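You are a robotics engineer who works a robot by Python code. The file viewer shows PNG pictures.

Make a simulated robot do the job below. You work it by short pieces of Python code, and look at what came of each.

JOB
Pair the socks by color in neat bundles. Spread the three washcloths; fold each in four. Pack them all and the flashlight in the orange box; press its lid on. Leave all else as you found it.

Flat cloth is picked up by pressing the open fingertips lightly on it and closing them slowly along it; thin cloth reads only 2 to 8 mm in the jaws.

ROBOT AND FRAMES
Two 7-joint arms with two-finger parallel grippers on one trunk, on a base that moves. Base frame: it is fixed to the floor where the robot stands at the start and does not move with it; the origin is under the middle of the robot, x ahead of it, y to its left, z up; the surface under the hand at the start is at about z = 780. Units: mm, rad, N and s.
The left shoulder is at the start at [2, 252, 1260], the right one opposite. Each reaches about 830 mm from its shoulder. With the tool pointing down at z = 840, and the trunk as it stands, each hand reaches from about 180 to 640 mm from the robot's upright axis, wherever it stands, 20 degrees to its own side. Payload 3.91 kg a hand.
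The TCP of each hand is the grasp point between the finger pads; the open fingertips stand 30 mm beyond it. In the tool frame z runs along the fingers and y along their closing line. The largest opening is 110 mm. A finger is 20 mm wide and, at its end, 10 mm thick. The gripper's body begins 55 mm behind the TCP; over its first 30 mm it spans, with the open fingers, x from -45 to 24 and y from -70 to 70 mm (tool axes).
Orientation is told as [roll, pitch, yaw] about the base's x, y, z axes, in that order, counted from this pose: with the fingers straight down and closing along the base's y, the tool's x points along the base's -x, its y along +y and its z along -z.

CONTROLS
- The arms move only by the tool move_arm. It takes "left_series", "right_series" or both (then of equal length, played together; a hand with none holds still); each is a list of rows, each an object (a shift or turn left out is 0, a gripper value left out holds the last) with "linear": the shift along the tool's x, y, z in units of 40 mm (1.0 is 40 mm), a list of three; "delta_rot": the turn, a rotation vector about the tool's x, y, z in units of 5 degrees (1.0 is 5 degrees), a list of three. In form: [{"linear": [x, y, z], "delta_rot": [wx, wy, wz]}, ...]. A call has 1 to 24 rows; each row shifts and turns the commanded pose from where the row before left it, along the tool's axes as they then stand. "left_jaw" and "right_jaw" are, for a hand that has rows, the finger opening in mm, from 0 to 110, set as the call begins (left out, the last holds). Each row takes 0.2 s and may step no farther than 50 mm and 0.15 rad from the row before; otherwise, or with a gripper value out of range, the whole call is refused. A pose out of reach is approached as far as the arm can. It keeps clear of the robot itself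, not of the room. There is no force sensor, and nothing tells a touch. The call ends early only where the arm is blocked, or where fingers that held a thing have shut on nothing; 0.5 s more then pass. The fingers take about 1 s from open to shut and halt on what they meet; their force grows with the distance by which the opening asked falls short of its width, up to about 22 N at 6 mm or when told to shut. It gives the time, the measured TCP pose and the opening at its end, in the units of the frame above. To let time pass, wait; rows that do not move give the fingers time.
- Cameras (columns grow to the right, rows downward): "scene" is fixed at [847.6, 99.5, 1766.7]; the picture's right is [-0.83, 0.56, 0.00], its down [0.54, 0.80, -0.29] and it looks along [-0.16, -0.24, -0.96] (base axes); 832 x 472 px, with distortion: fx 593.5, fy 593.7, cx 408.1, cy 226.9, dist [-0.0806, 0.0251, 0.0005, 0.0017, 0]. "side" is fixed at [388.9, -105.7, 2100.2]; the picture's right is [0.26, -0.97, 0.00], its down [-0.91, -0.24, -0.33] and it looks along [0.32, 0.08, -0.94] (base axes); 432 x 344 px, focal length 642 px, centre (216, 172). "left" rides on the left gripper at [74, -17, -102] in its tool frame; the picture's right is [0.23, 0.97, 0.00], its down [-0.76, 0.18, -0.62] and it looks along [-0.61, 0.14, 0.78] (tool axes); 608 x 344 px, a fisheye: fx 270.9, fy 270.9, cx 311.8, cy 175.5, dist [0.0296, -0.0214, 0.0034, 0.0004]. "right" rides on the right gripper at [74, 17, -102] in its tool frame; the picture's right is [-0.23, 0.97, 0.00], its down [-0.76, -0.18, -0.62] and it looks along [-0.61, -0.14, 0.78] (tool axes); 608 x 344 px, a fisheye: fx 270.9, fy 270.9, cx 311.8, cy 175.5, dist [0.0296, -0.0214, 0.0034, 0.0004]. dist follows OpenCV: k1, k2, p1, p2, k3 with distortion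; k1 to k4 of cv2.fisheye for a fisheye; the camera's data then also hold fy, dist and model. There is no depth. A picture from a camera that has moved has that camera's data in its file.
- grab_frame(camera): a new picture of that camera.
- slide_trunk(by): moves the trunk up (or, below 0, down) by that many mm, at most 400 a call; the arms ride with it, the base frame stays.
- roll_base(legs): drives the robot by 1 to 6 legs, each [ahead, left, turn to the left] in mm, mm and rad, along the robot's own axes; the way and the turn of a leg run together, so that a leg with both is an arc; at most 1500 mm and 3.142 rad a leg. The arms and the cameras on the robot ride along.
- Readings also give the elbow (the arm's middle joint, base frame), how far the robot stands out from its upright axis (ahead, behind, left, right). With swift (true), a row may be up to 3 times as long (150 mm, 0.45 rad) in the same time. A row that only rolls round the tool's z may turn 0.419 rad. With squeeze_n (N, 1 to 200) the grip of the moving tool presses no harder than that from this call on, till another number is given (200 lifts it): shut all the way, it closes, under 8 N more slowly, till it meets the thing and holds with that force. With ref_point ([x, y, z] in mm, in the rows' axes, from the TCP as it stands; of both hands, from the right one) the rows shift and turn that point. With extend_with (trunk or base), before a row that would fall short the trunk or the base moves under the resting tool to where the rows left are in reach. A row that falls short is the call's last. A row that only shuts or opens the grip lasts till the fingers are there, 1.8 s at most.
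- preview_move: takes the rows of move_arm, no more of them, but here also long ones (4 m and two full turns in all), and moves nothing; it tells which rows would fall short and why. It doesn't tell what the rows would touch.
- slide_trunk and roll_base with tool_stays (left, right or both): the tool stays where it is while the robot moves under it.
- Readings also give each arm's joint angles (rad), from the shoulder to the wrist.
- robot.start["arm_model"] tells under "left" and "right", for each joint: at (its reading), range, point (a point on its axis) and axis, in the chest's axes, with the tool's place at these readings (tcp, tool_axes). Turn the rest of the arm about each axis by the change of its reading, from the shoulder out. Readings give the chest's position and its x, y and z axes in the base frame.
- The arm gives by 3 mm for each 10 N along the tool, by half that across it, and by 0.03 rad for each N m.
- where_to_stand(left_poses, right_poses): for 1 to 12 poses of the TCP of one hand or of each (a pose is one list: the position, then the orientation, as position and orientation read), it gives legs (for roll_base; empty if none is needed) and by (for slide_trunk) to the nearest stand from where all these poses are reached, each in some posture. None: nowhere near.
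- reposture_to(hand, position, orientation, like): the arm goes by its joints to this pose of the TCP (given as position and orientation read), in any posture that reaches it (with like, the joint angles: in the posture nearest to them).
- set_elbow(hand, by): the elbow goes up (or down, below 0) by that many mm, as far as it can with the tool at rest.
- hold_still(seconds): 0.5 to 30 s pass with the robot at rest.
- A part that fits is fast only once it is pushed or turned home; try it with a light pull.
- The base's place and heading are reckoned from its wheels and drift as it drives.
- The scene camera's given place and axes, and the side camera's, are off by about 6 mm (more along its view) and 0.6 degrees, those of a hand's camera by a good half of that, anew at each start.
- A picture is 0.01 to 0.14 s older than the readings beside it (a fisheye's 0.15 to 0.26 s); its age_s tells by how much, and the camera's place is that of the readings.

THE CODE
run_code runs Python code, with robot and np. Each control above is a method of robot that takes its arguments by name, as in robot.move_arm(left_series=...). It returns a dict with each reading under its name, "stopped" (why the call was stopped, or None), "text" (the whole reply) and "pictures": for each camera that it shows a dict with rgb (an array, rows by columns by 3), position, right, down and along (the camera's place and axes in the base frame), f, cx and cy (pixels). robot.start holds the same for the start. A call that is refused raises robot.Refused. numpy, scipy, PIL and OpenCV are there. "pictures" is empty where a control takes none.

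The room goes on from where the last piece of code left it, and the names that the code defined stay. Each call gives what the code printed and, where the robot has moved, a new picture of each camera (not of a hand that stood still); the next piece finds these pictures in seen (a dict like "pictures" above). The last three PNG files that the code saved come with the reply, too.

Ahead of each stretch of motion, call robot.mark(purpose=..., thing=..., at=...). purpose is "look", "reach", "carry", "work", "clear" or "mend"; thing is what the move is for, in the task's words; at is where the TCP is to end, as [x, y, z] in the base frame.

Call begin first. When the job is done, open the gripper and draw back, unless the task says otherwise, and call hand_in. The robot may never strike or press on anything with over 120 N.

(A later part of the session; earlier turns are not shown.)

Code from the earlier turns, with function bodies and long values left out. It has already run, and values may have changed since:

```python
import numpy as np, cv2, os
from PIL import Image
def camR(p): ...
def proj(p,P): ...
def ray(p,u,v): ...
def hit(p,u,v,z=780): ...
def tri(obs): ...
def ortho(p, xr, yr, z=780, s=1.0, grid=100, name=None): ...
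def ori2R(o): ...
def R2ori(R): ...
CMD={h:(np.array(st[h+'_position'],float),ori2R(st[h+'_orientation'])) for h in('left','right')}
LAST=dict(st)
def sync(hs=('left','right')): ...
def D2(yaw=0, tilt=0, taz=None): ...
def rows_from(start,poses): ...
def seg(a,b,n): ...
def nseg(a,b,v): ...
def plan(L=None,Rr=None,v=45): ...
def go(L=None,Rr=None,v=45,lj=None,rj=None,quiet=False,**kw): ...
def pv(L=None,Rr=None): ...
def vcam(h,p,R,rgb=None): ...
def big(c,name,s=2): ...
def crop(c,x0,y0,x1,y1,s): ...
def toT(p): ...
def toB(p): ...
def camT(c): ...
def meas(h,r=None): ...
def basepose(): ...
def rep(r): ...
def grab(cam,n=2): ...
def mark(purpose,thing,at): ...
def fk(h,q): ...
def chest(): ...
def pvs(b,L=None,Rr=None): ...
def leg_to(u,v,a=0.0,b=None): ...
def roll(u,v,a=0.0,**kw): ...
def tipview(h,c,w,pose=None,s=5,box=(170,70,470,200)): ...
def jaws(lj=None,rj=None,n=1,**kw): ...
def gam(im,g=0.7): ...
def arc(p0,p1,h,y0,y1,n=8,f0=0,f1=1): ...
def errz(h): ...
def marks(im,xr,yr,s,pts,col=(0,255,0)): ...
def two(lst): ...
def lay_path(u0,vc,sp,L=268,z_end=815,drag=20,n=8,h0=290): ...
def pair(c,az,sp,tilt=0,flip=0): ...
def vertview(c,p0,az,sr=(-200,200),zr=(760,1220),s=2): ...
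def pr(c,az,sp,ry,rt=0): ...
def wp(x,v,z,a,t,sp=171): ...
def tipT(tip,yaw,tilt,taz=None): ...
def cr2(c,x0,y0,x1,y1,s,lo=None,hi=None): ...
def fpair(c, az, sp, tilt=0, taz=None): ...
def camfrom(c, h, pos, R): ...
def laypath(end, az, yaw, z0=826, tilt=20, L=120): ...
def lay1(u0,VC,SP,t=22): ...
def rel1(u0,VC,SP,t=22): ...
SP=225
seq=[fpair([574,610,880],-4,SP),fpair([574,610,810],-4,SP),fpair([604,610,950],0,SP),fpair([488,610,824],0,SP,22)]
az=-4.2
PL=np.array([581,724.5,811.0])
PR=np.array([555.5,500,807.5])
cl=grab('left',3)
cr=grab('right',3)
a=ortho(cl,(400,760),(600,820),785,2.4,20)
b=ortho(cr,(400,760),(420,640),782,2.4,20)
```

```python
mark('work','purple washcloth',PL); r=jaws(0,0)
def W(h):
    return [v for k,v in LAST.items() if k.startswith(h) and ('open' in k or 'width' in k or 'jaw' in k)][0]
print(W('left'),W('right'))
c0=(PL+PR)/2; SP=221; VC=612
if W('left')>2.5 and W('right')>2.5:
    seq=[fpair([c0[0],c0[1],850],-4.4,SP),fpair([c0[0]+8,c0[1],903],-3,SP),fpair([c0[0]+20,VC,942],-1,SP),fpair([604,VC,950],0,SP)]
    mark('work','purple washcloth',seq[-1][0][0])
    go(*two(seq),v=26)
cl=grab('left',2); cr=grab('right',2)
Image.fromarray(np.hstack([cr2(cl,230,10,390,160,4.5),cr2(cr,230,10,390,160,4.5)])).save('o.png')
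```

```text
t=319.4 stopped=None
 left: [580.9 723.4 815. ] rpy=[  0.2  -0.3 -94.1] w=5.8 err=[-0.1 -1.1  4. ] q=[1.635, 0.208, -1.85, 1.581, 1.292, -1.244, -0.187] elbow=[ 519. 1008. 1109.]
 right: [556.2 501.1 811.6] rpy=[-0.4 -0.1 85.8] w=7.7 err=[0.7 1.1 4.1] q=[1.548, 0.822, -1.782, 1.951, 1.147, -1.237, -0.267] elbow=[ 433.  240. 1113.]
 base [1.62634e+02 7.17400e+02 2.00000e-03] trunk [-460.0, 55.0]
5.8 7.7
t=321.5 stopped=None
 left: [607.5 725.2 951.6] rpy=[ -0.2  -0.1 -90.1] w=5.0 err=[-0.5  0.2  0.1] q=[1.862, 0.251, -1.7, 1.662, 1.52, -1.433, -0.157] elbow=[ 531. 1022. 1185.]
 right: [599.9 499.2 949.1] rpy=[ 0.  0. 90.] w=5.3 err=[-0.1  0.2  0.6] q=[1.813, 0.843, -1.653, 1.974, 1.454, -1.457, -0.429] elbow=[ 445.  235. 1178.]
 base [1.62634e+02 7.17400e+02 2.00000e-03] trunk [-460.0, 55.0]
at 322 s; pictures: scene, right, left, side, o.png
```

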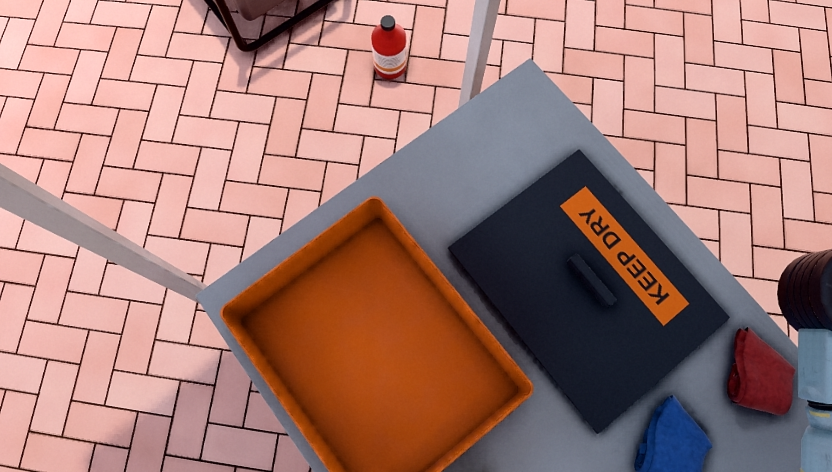

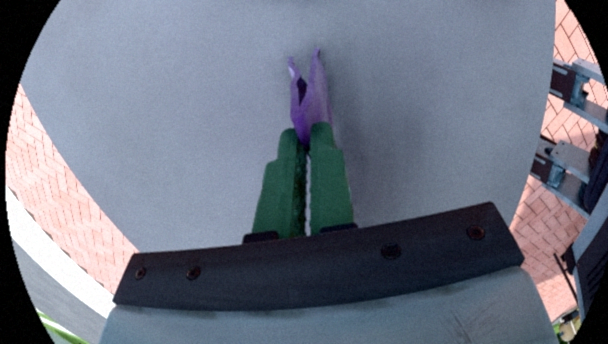

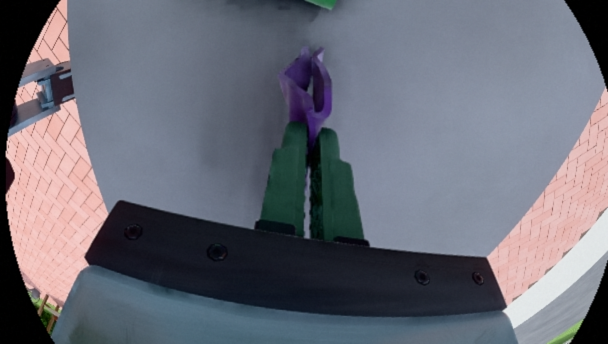

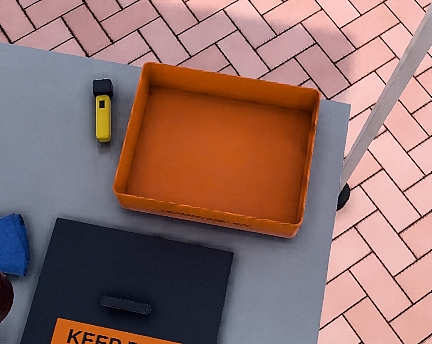

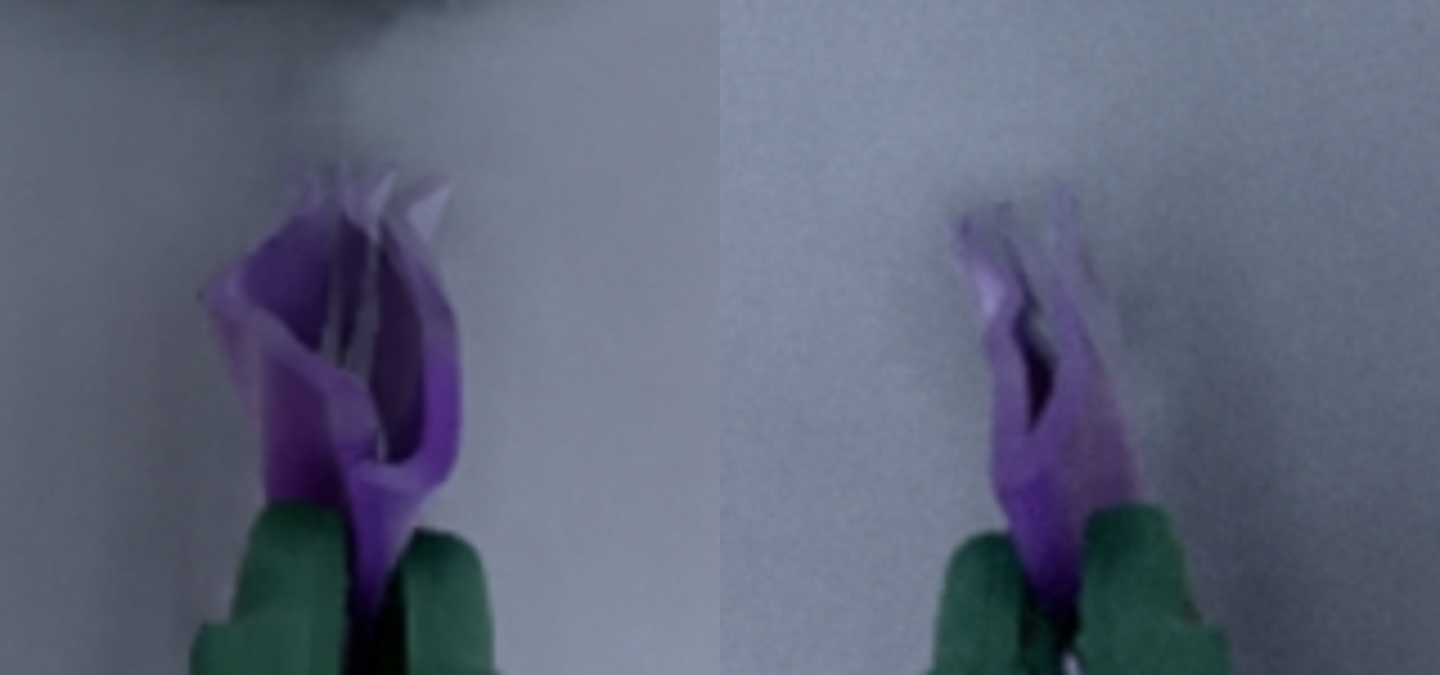

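```python
u0=488
L1,R1=two(lay1(u0,VC,SP)); L2,R2=two(rel1(u0,VC,SP))
L2+=[(np.array([520,790,905.]),D2(-105)),(np.array([545,1000,915.]),D2(-160))]
R2+=[(np.array([515,556,885.]),D2(50)),(np.array([535,612,885.]),D2(0))]
r=pv(L1+L2,R1+R2)
if 'every row' in r['text']:
    mark('work','purple washcloth',L1[-1][0]); r=go(L1,R1,v=22,quiet=True)
    if not r['stopped']:
        mark('reach','purple washcloth',R2[-1][0]); go(L2,R2,v=42,lj=50,rj=50)
    cr=grab('right',4); ortho(cr,(420,680),(430,800),786,3,20,'o.png'); cl=grab('left',4); big(cl,'l.png')
```

```text
every row is in reach
t=332.4 stopped=None
 left: [ 545.  1000.4  914.9] rpy=[ 3.000e-01 -1.000e-01 -1.598e+02] w=49.9 err=[-0.   0.4 -0.1] q=[2.005, 1.066, -2.021, 2.15, 1.41, -1.237, -1.691] elbow=[ 387. 1246. 1208.]
 right: [535.  611.6 884.7] rpy=[-0.2  0.1  0.2] w=49.7 err=[ 0.  -0.4 -0.3] q=[1.485, 0.567, -1.511, 2.042, 1.182, -1.585, 1.461] elbow=[ 476.  310. 1083.]
 base [1.62628e+02 7.17300e+02 2.00000e-03] trunk [-460.0, 55.0]
at 332 s; pictures: scene, right, left, side, o.png, l.png
```

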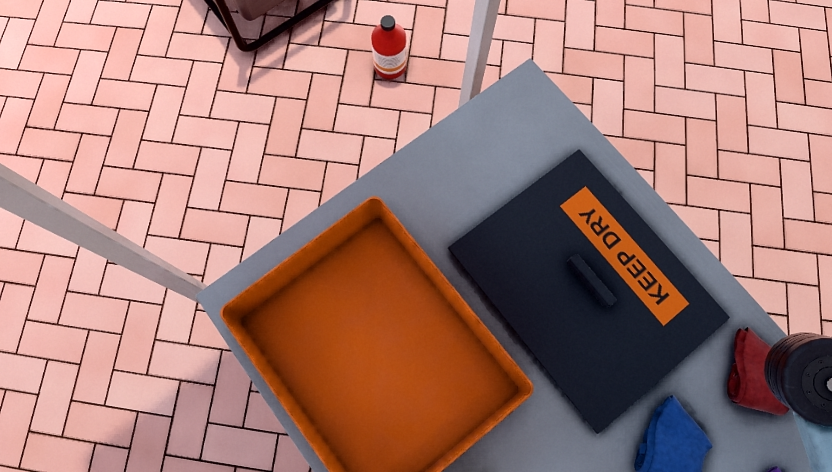

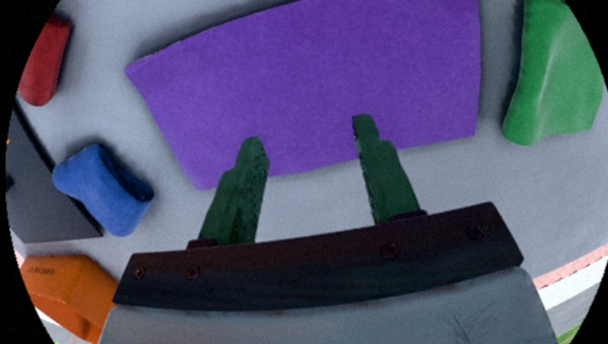

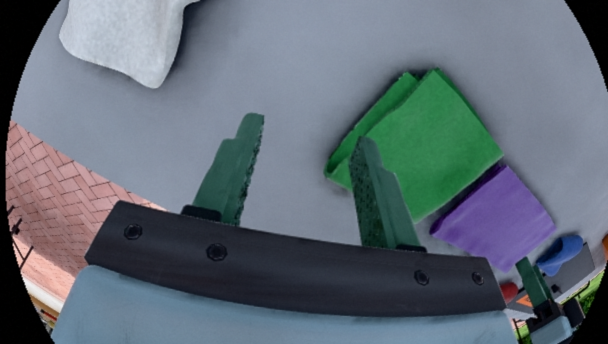

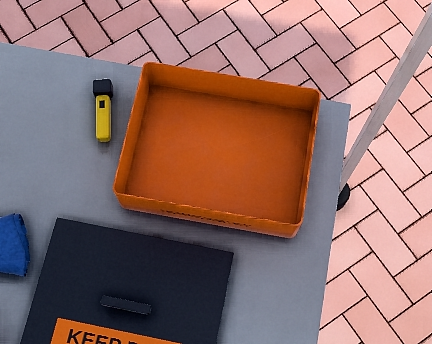

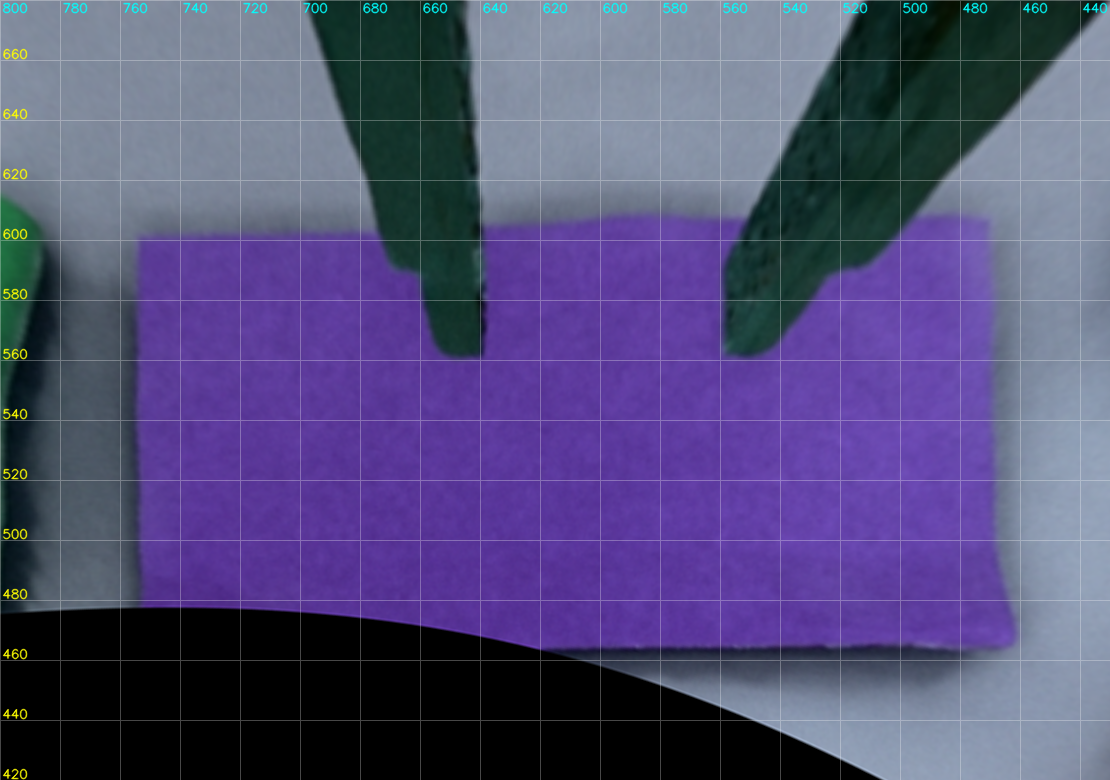

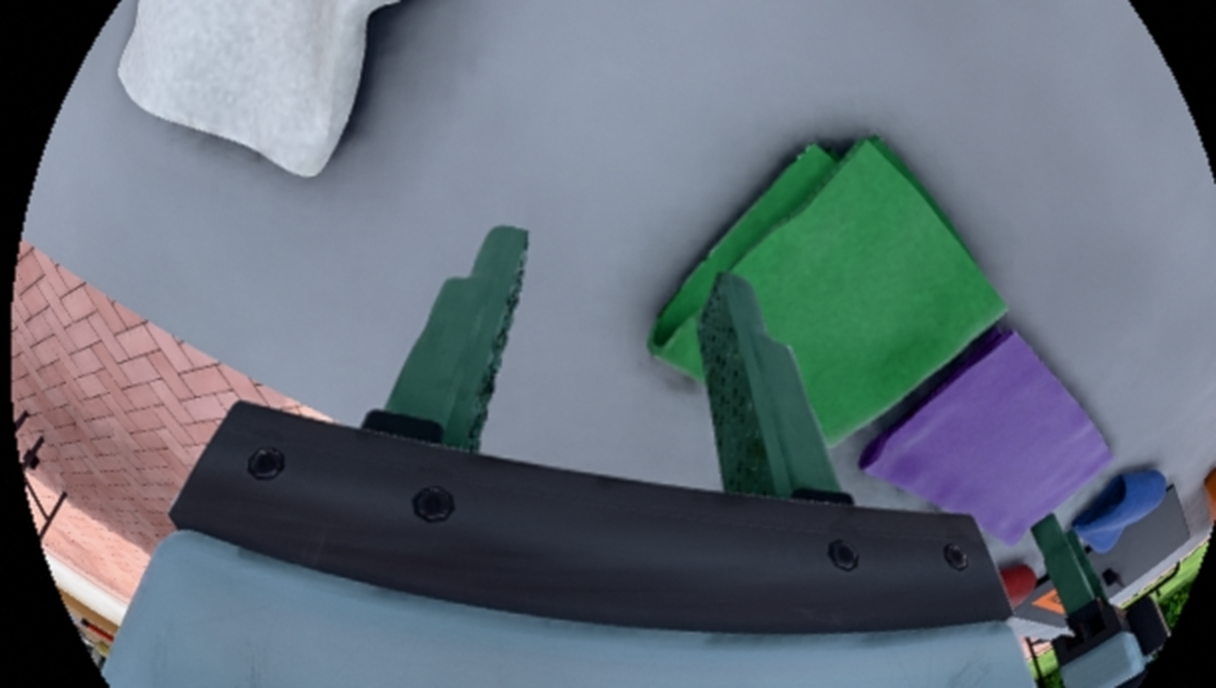

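```python
cl=grab('left',8)
a=gam(ortho(cl,(440,660),(760,1000),787,4,20),0.7); b=gam(ortho(cl,(440,660),(760,1000),797,4,20),0.7)
Image.fromarray(np.hstack([a,b])).save('o.png')
```

```text
at 332 s; pictures: o.png
```

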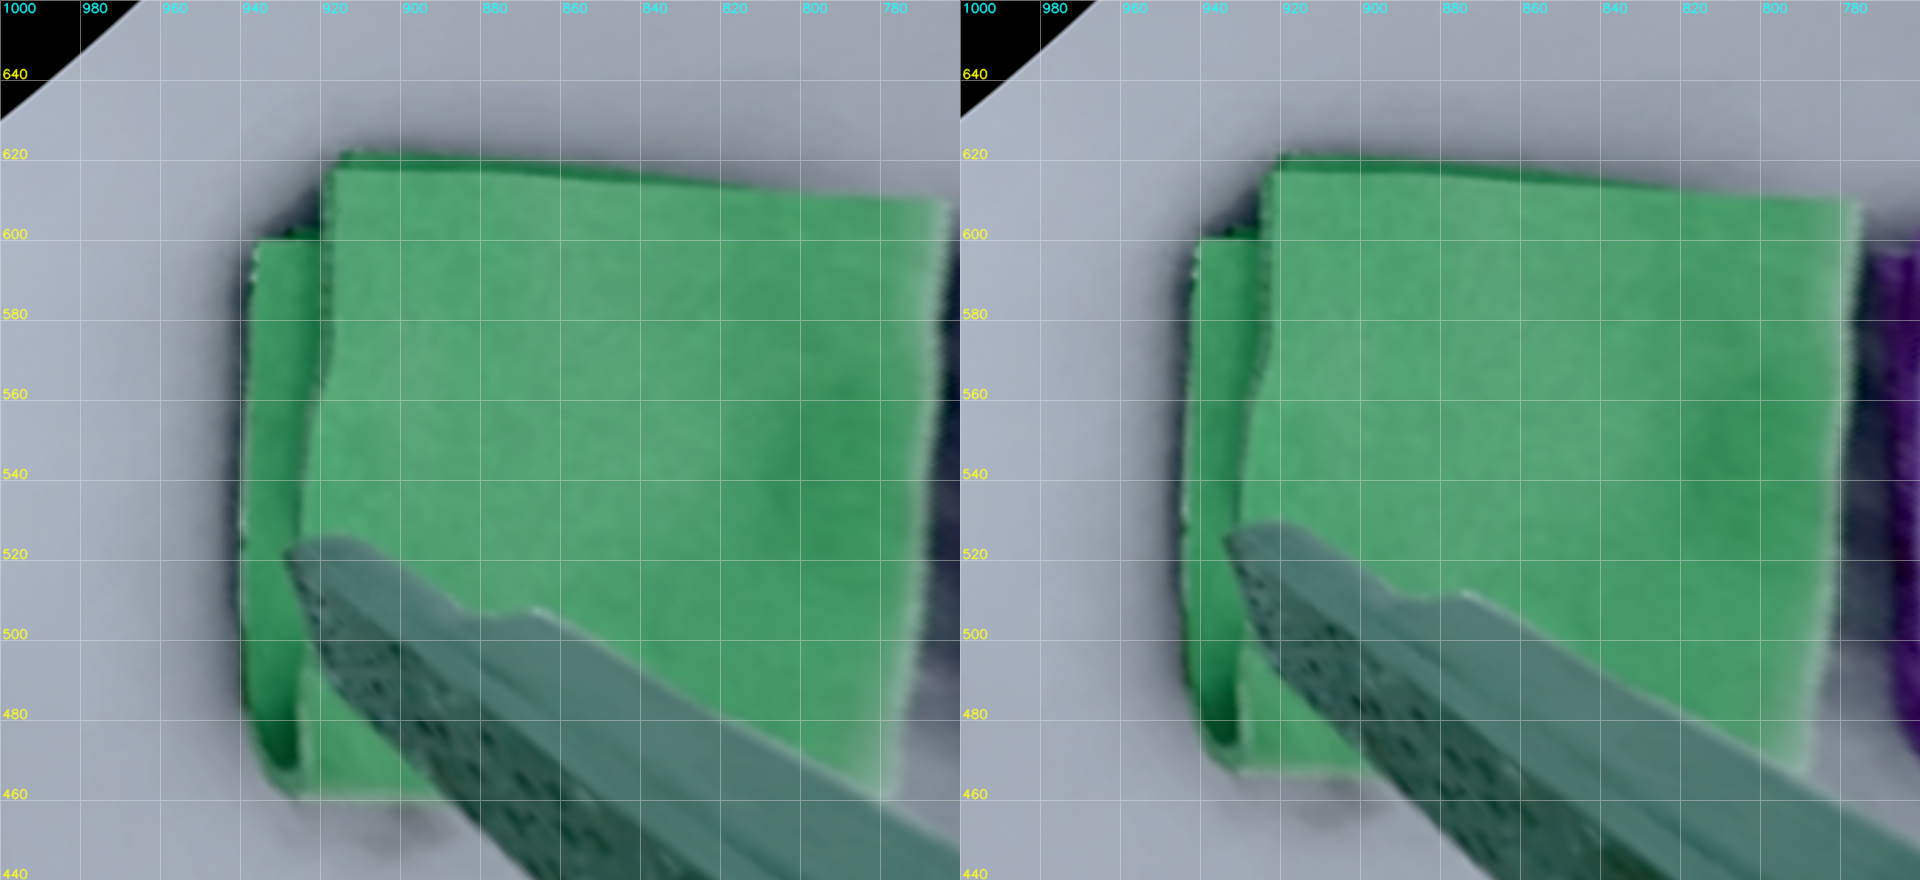

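```python
P2=np.array([538,622.5,811.0])
mark('reach','purple washcloth',P2)
go(None,[(P2+[0,0,16],D2(0.5)),(P2,None)],v=[35,14])
if errz('right')>1.8:
    mark('work','purple washcloth',P2); jaws(None,0)
    c_a=grab('right',2); big(c_a,'l.png',1.5)
    if W('right')>8:
        Rw=[(P2+[0,0,50],D2(0.5)),(P2+[0,0,100],D2(0.5)),(np.array([538,622,950.]),D2(0))]
        mark('work','purple washcloth',Rw[-1][0]); go(None,Rw,v=22)
cr=grab('right',2); big(cr,'r.png',1.5)
```

```text
t=333.5 stopped=None
 left: [ 544.6 1000.5  915.1] rpy=[   0.3   -0.  -159.7] w=49.9 err=[-0.4  0.5  0.1] q=[2.005, 1.066, -2.021, 2.15, 1.41, -1.237, -1.689] elbow=[ 387. 1246. 1208.]
 right: [538.6 622.8 813.6] rpy=[-0.2  0.1  0.3] w=49.7 err=[0.6 0.3 2.6] q=[1.374, 0.51, -1.576, 1.895, 1.047, -1.477, 1.407] elbow=[ 467.  327. 1048.]
 base [1.62634e+02 7.17400e+02 2.00000e-03] trunk [-460.0, 55.0]
t=335.0 stopped=None
 left: [ 544.5 1000.6  914.7] rpy=[   0.3   -0.  -159.7] w=49.9 err=[-0.5  0.6 -0.3] q=[2.005, 1.066, -2.021, 2.15, 1.41, -1.237, -1.689] elbow=[ 387. 1246. 1208.]
 right: [539.  623.2 813.7] rpy=[ 0.2 -0.3  0.5] w=11.3 err=[1.  0.7 2.7] q=[1.372, 0.515, -1.574, 1.901, 1.04, -1.471, 1.407] elbow=[ 465.  326. 1048.]
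 base [1.62634e+02 7.17400e+02 2.00000e-03] trunk [-460.0, 55.0]
t=337.0 stopped=None
 left: [ 544.8 1000.7  914.7] rpy=[ 3.000e-01 -1.000e-01 -1.597e+02] w=49.9 err=[-0.2  0.7 -0.3] q=[2.004, 1.065, -2.021, 2.149, 1.41, -1.237, -1.689] elbow=[ 387. 1246. 1209.]
 right: [537.8 622.6 949.9] rpy=[ 0.1 -0.3  0.3] w=11.0 err=[-0.2  0.6 -0.1] q=[1.58, 0.538, -1.422, 2.084, 1.312, -1.686, 1.504] elbow=[ 490.  319. 1112.]
 base [1.62534e+02 7.17406e+02 2.00000e-03] trunk [-460.0, 55.0]
at 337 s; pictures: scene, right, side, l.png, r.png
```

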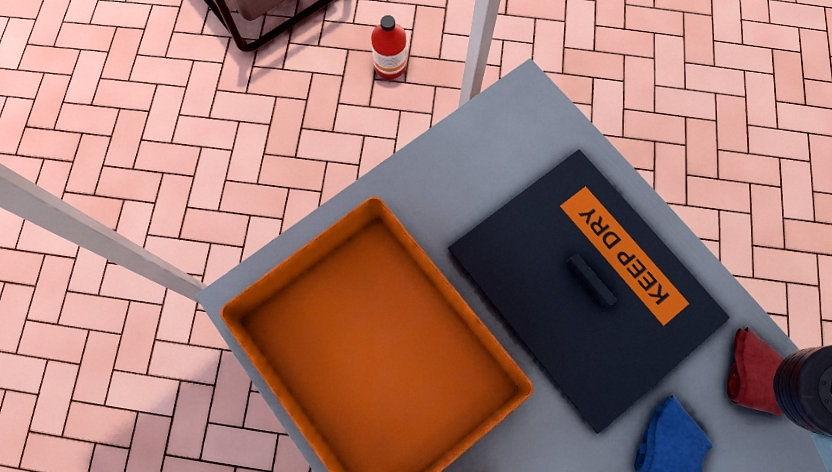

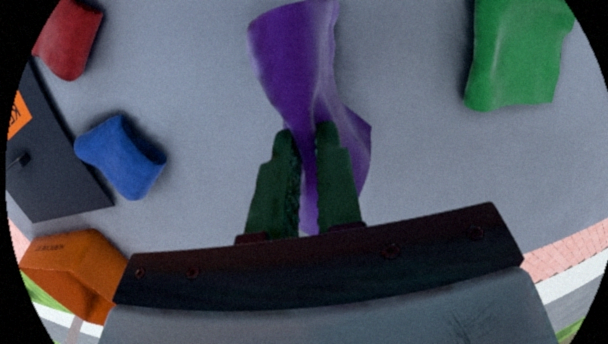

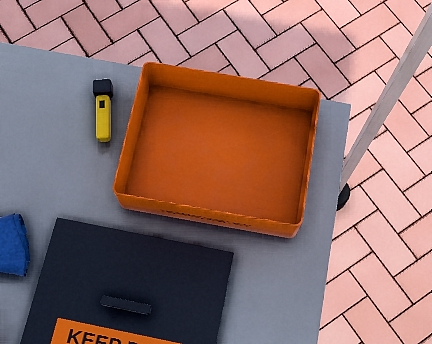

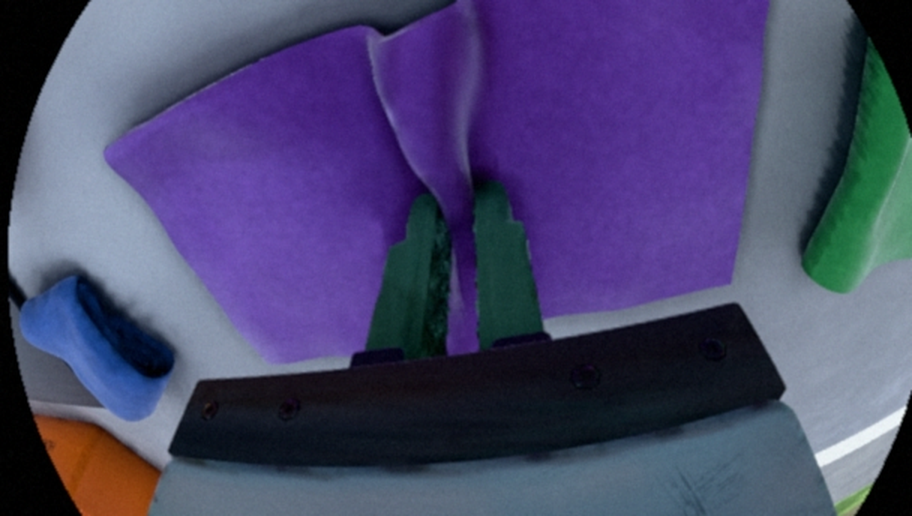

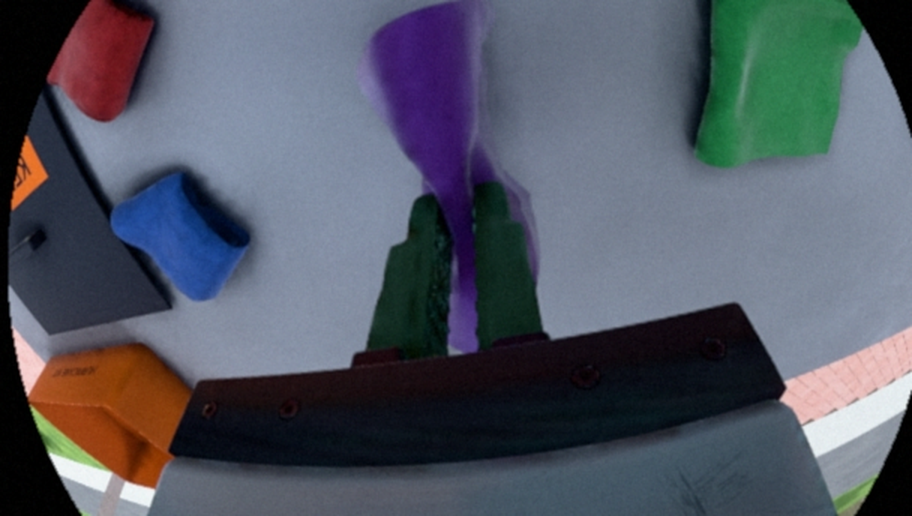

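```python
e=np.array([538,503,797.])
R1=laypath(e[:2],90,0,z0=827,tilt=28)
R2=[tipT(e+[0,-1,2],0,28,90),tipT(e+[0,-3,4],0,28,90),tipT(e+[0,-4,8],0,26,90),tipT(e+[0,-2,45],0,16,90),tipT(e+[0,50,70],0,4,90),(np.array([540,795,885.]),D2(0))]
r=pv(None,R1+R2)
if 'every row' in r['text']:
    mark('work','purple washcloth',R1[-1][0]); r=go(None,R1,v=22,quiet=True)
    if not r['stopped']:
        mark('clear','purple washcloth',R2[-1][0])
        L2=[CMD['left']]*4+[(np.array([545,1030,905.]),D2(-166)),(np.array([545,1125,885.]),D2(-180))]
        go(L2,R2,v=42,rj=64,lj=64)
    cr=grab('right',6); cl=grab('left',6); big(cr,'r.png'); big(cl,'l.png')
    gam(ortho(cr,(420,680),(440,980),795,2.6,20,'o.png'))
```

```text
every row is in reach
t=347.5 stopped=None
 left: [ 544.9 1125.6  884.8] rpy=[-2.0e-01 -1.0e-01 -1.8e+02] w=64.1 err=[-0.1  0.6 -0.2] q=[1.976, 1.323, -2.063, 1.991, 1.403, -1.182, -2.443] elbow=[ 310. 1284. 1197.]
 right: [539.5 795.3 885.4] rpy=[-0.1  0.1  0.1] w=64.1 err=[-0.5  0.3  0.4] q=[1.485, 0.012, -1.511, 1.593, 1.155, -1.632, 1.557] elbow=[ 508.  489. 1070.]
 base [1.62628e+02 7.17300e+02 2.00000e-03] trunk [-460.0, 55.0]
at 348 s; pictures: scene, right, left, side, r.png, l.png, o.png
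```

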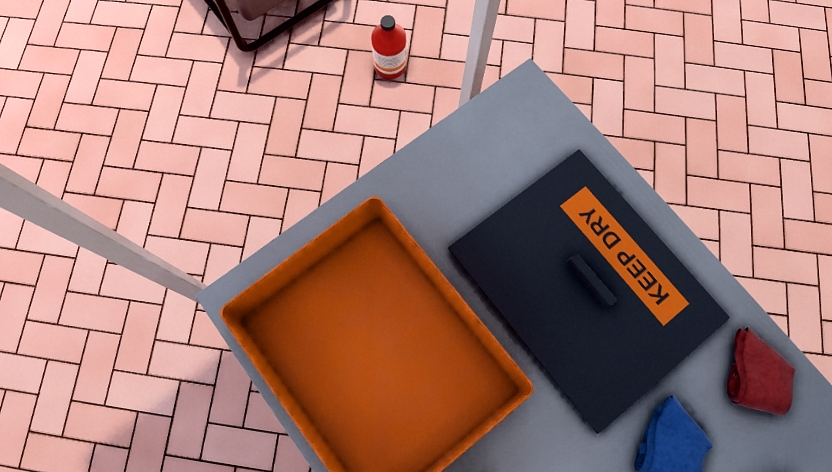

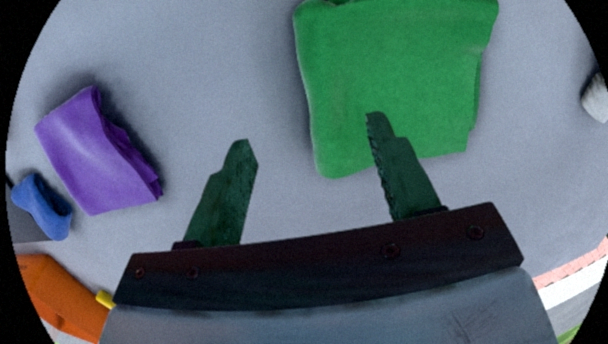

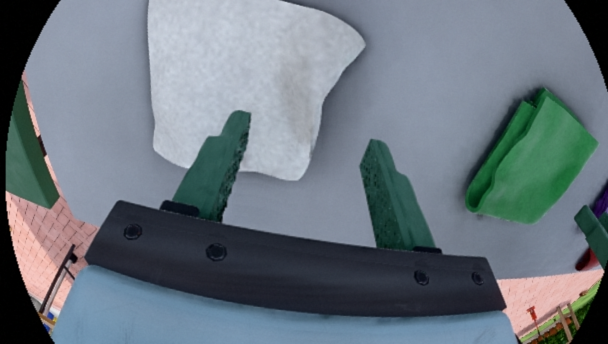

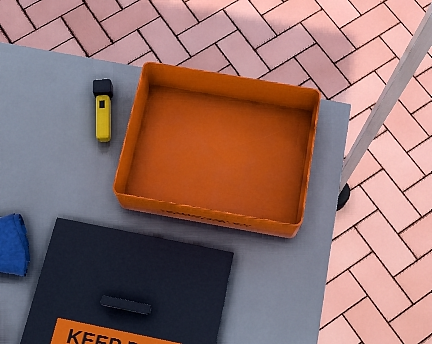

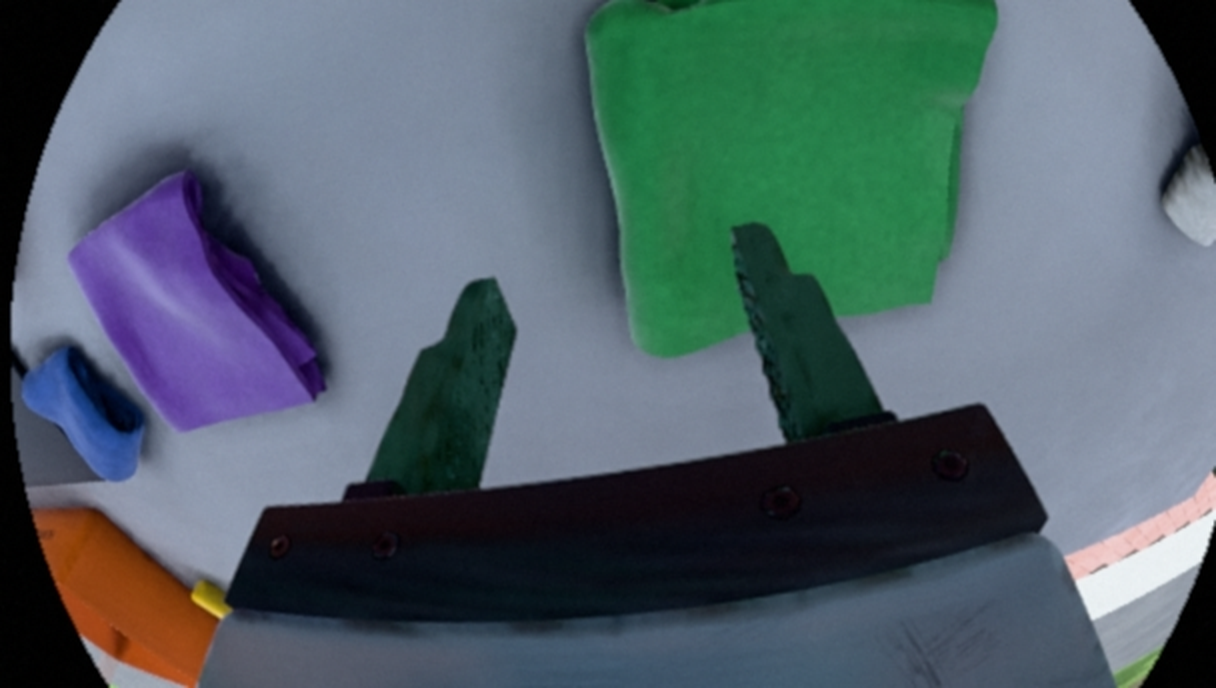

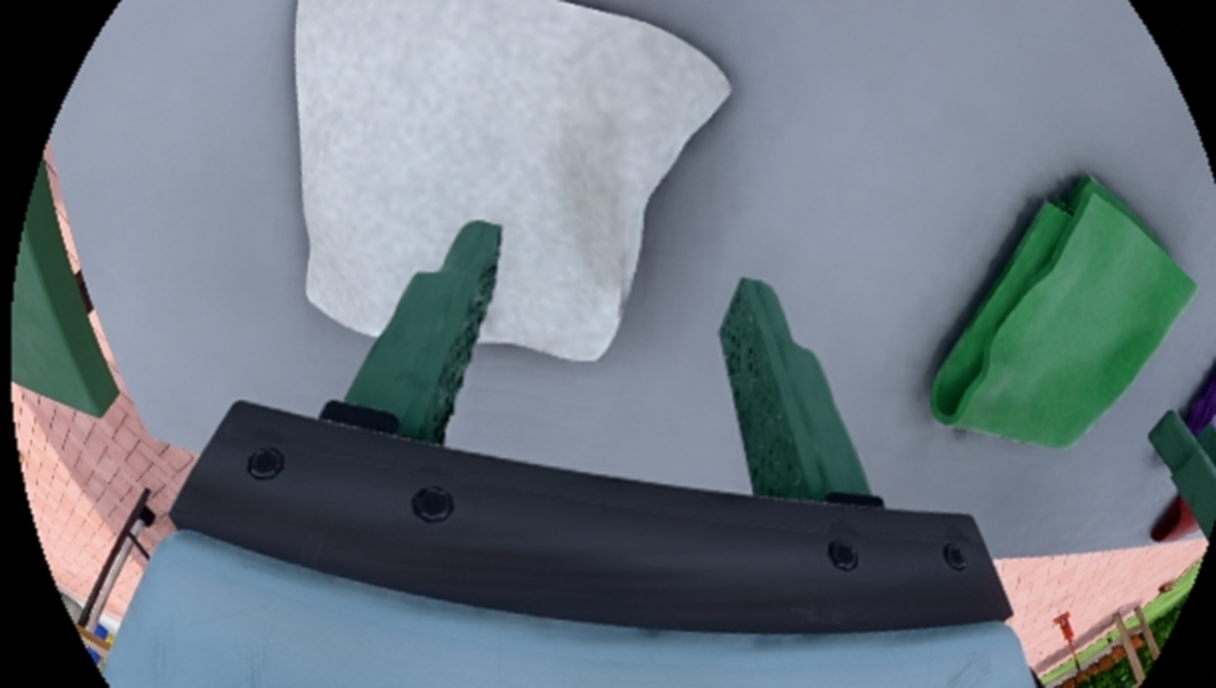

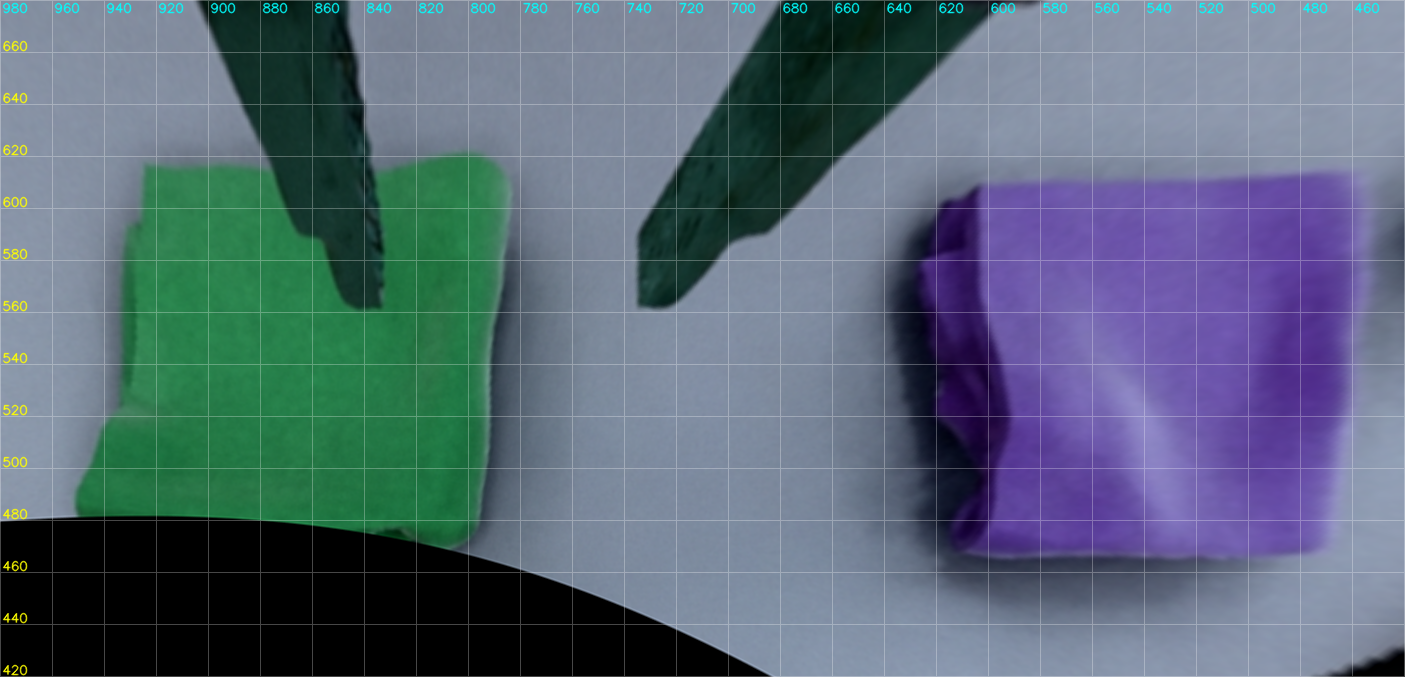

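```python
cr=grab('right',12); cl=grab('left',12)
a=gam(cr2(cr,60,70,180,220,6.5),0.55); b=gam(cr2(cl,450,80,570,230,6.5),0.55)
Image.fromarray(np.hstack([np.rot90(a,-1),np.rot90(b,1)])).save('o.png')
```

```text
at 348 s; pictures: o.png
```

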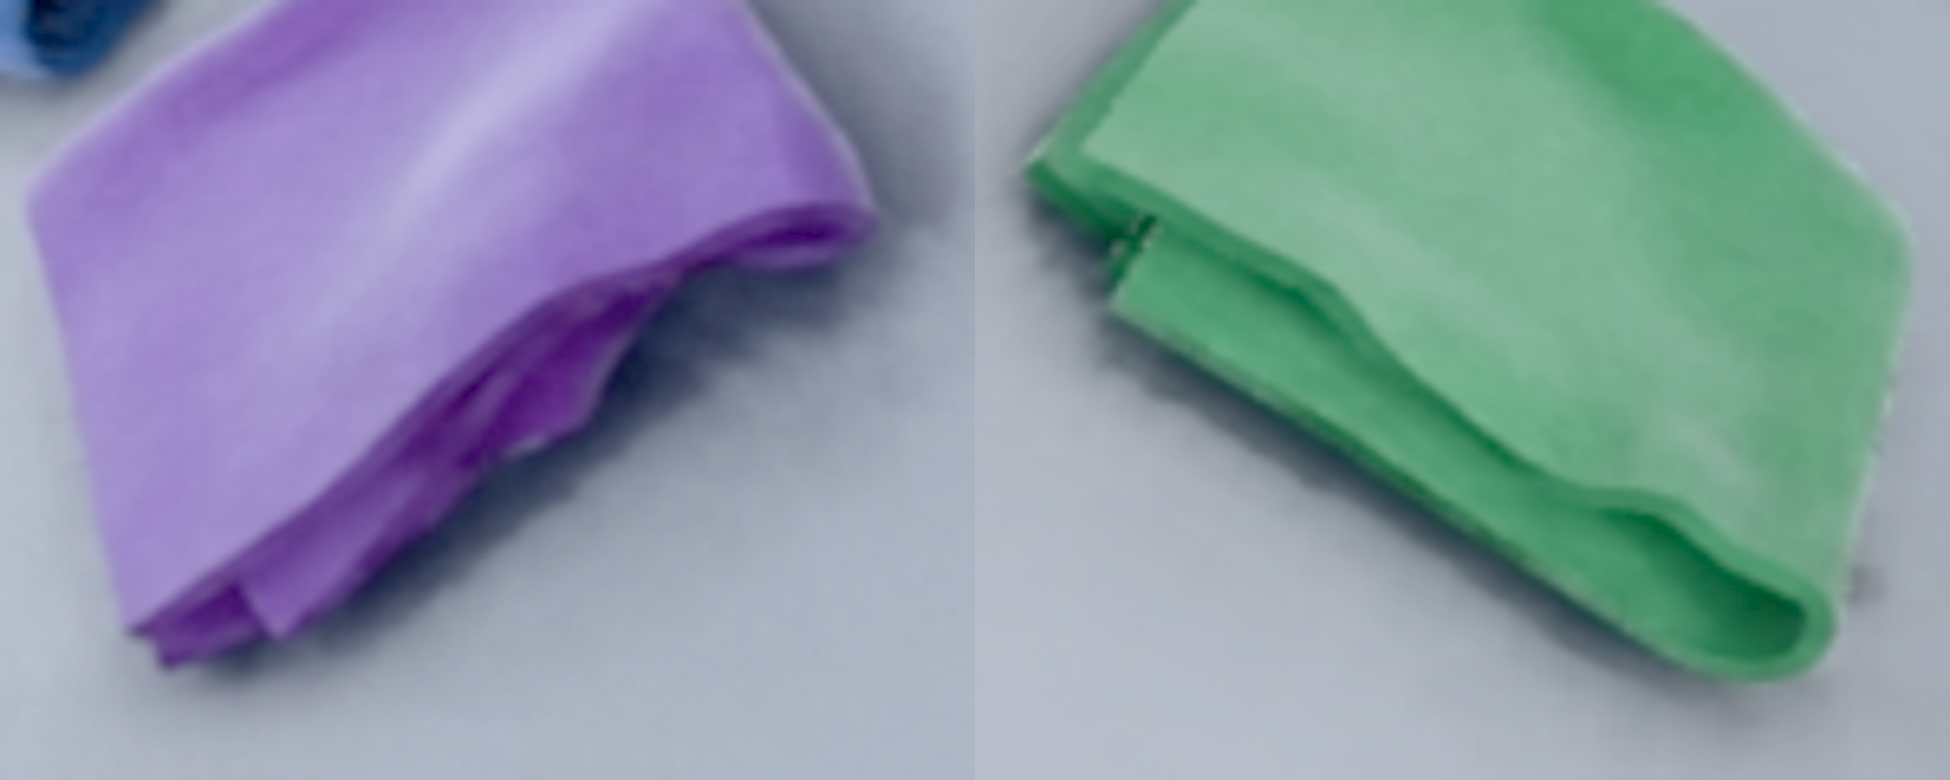

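```python
a=ortho(cl,(440,640),(1060,1280),798,3.5,20); b=ortho(cr,(440,640),(750,970),794,3.5,20)
Image.fromarray(np.hstack([a,b])).save('o.png')
for bu in (195,215,235):
  print('base u',bu)
  L=[tipT([900,40,1060],-90,25,0),tipT([960,35,915],-90,32,0),tipT([905,35,855],-90,25,0),tipT([855,35,802],-90,18,0)]
  Rr=[tipT([900,-120,1060],90,25,0),tipT([960,-115,915],90,32,0),tipT([905,-115,855],90,25,0),tipT([855,-115,802],90,18,0)]
  b0=basepose()
  pvs((bu,-40),[(np.array([560+bu-162,-40+230,1050.]),D2(-120))]+L,[(np.array([560+bu-162,-40-100,1050.]),D2(50))]+Rr)
```

```text
base u 195
every row is in reach
base u 215
every row is in reach
base u 235
every row is in reach
at 348 s; pictures: scene, side, o.png
```

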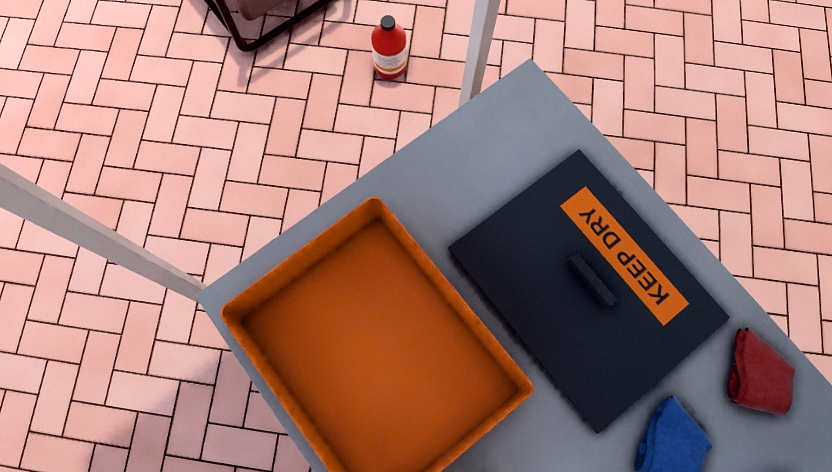

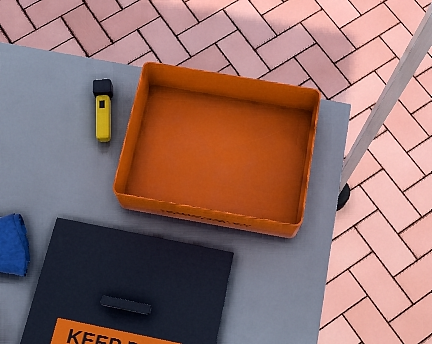

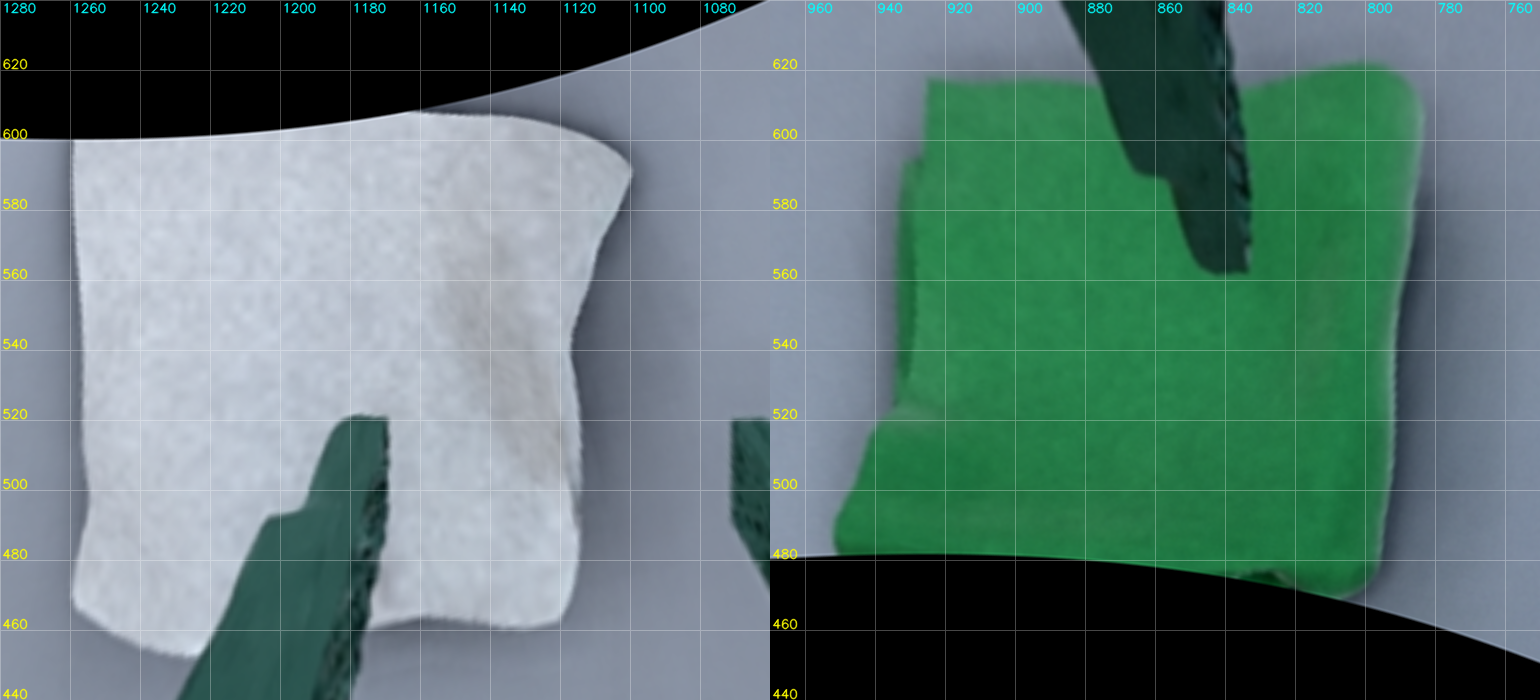

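```python
TL=np.array([541,1138,788.6]); TR=np.array([543,815,785.0])
mark('reach','white washcloth',TL+[0,0,30])
go([tipT(TL+[0,-1,40],-177,7,93),tipT(TL+[0,0,14],-177,7,93),tipT(TL,-177,7,93)],[tipT(TR+[0,-1,40],4,7,94),tipT(TR+[0,0,14],4,7,94),tipT(TR,4,7,94)],v=[30,26,14],lj=54,rj=54)
cr=grab('right',3); cl=grab('left',3)
Image.fromarray(np.hstack([cr2(cl,170,0,450,240,3),cr2(cr,170,0,450,240,3)])).save('o.png')
```

```text
t=348.9 stopped=None
 left: [ 541.1 1134.5  820.1] rpy=[-7.200e+00 -1.000e-01 -1.768e+02] w=54.2 err=[-0.1  0.2  1.7] q=[1.873, 1.206, -2.164, 1.913, 1.23, -1.091, -2.255] elbow=[ 343. 1269. 1182.]
 right: [542.5 812.1 815.7] rpy=[ 7.2 -0.1  4.1] w=54.0 err=[-0.7  0.8  0.9] q=[1.361, 0.021, -1.553, 1.487, 1.049, -1.408, 1.4] elbow=[ 488.  486. 1032.]
 base [1.62634e+02 7.17400e+02 2.00000e-03] trunk [-460.0, 55.0]
at 349 s; pictures: scene, right, left, side, o.png
```

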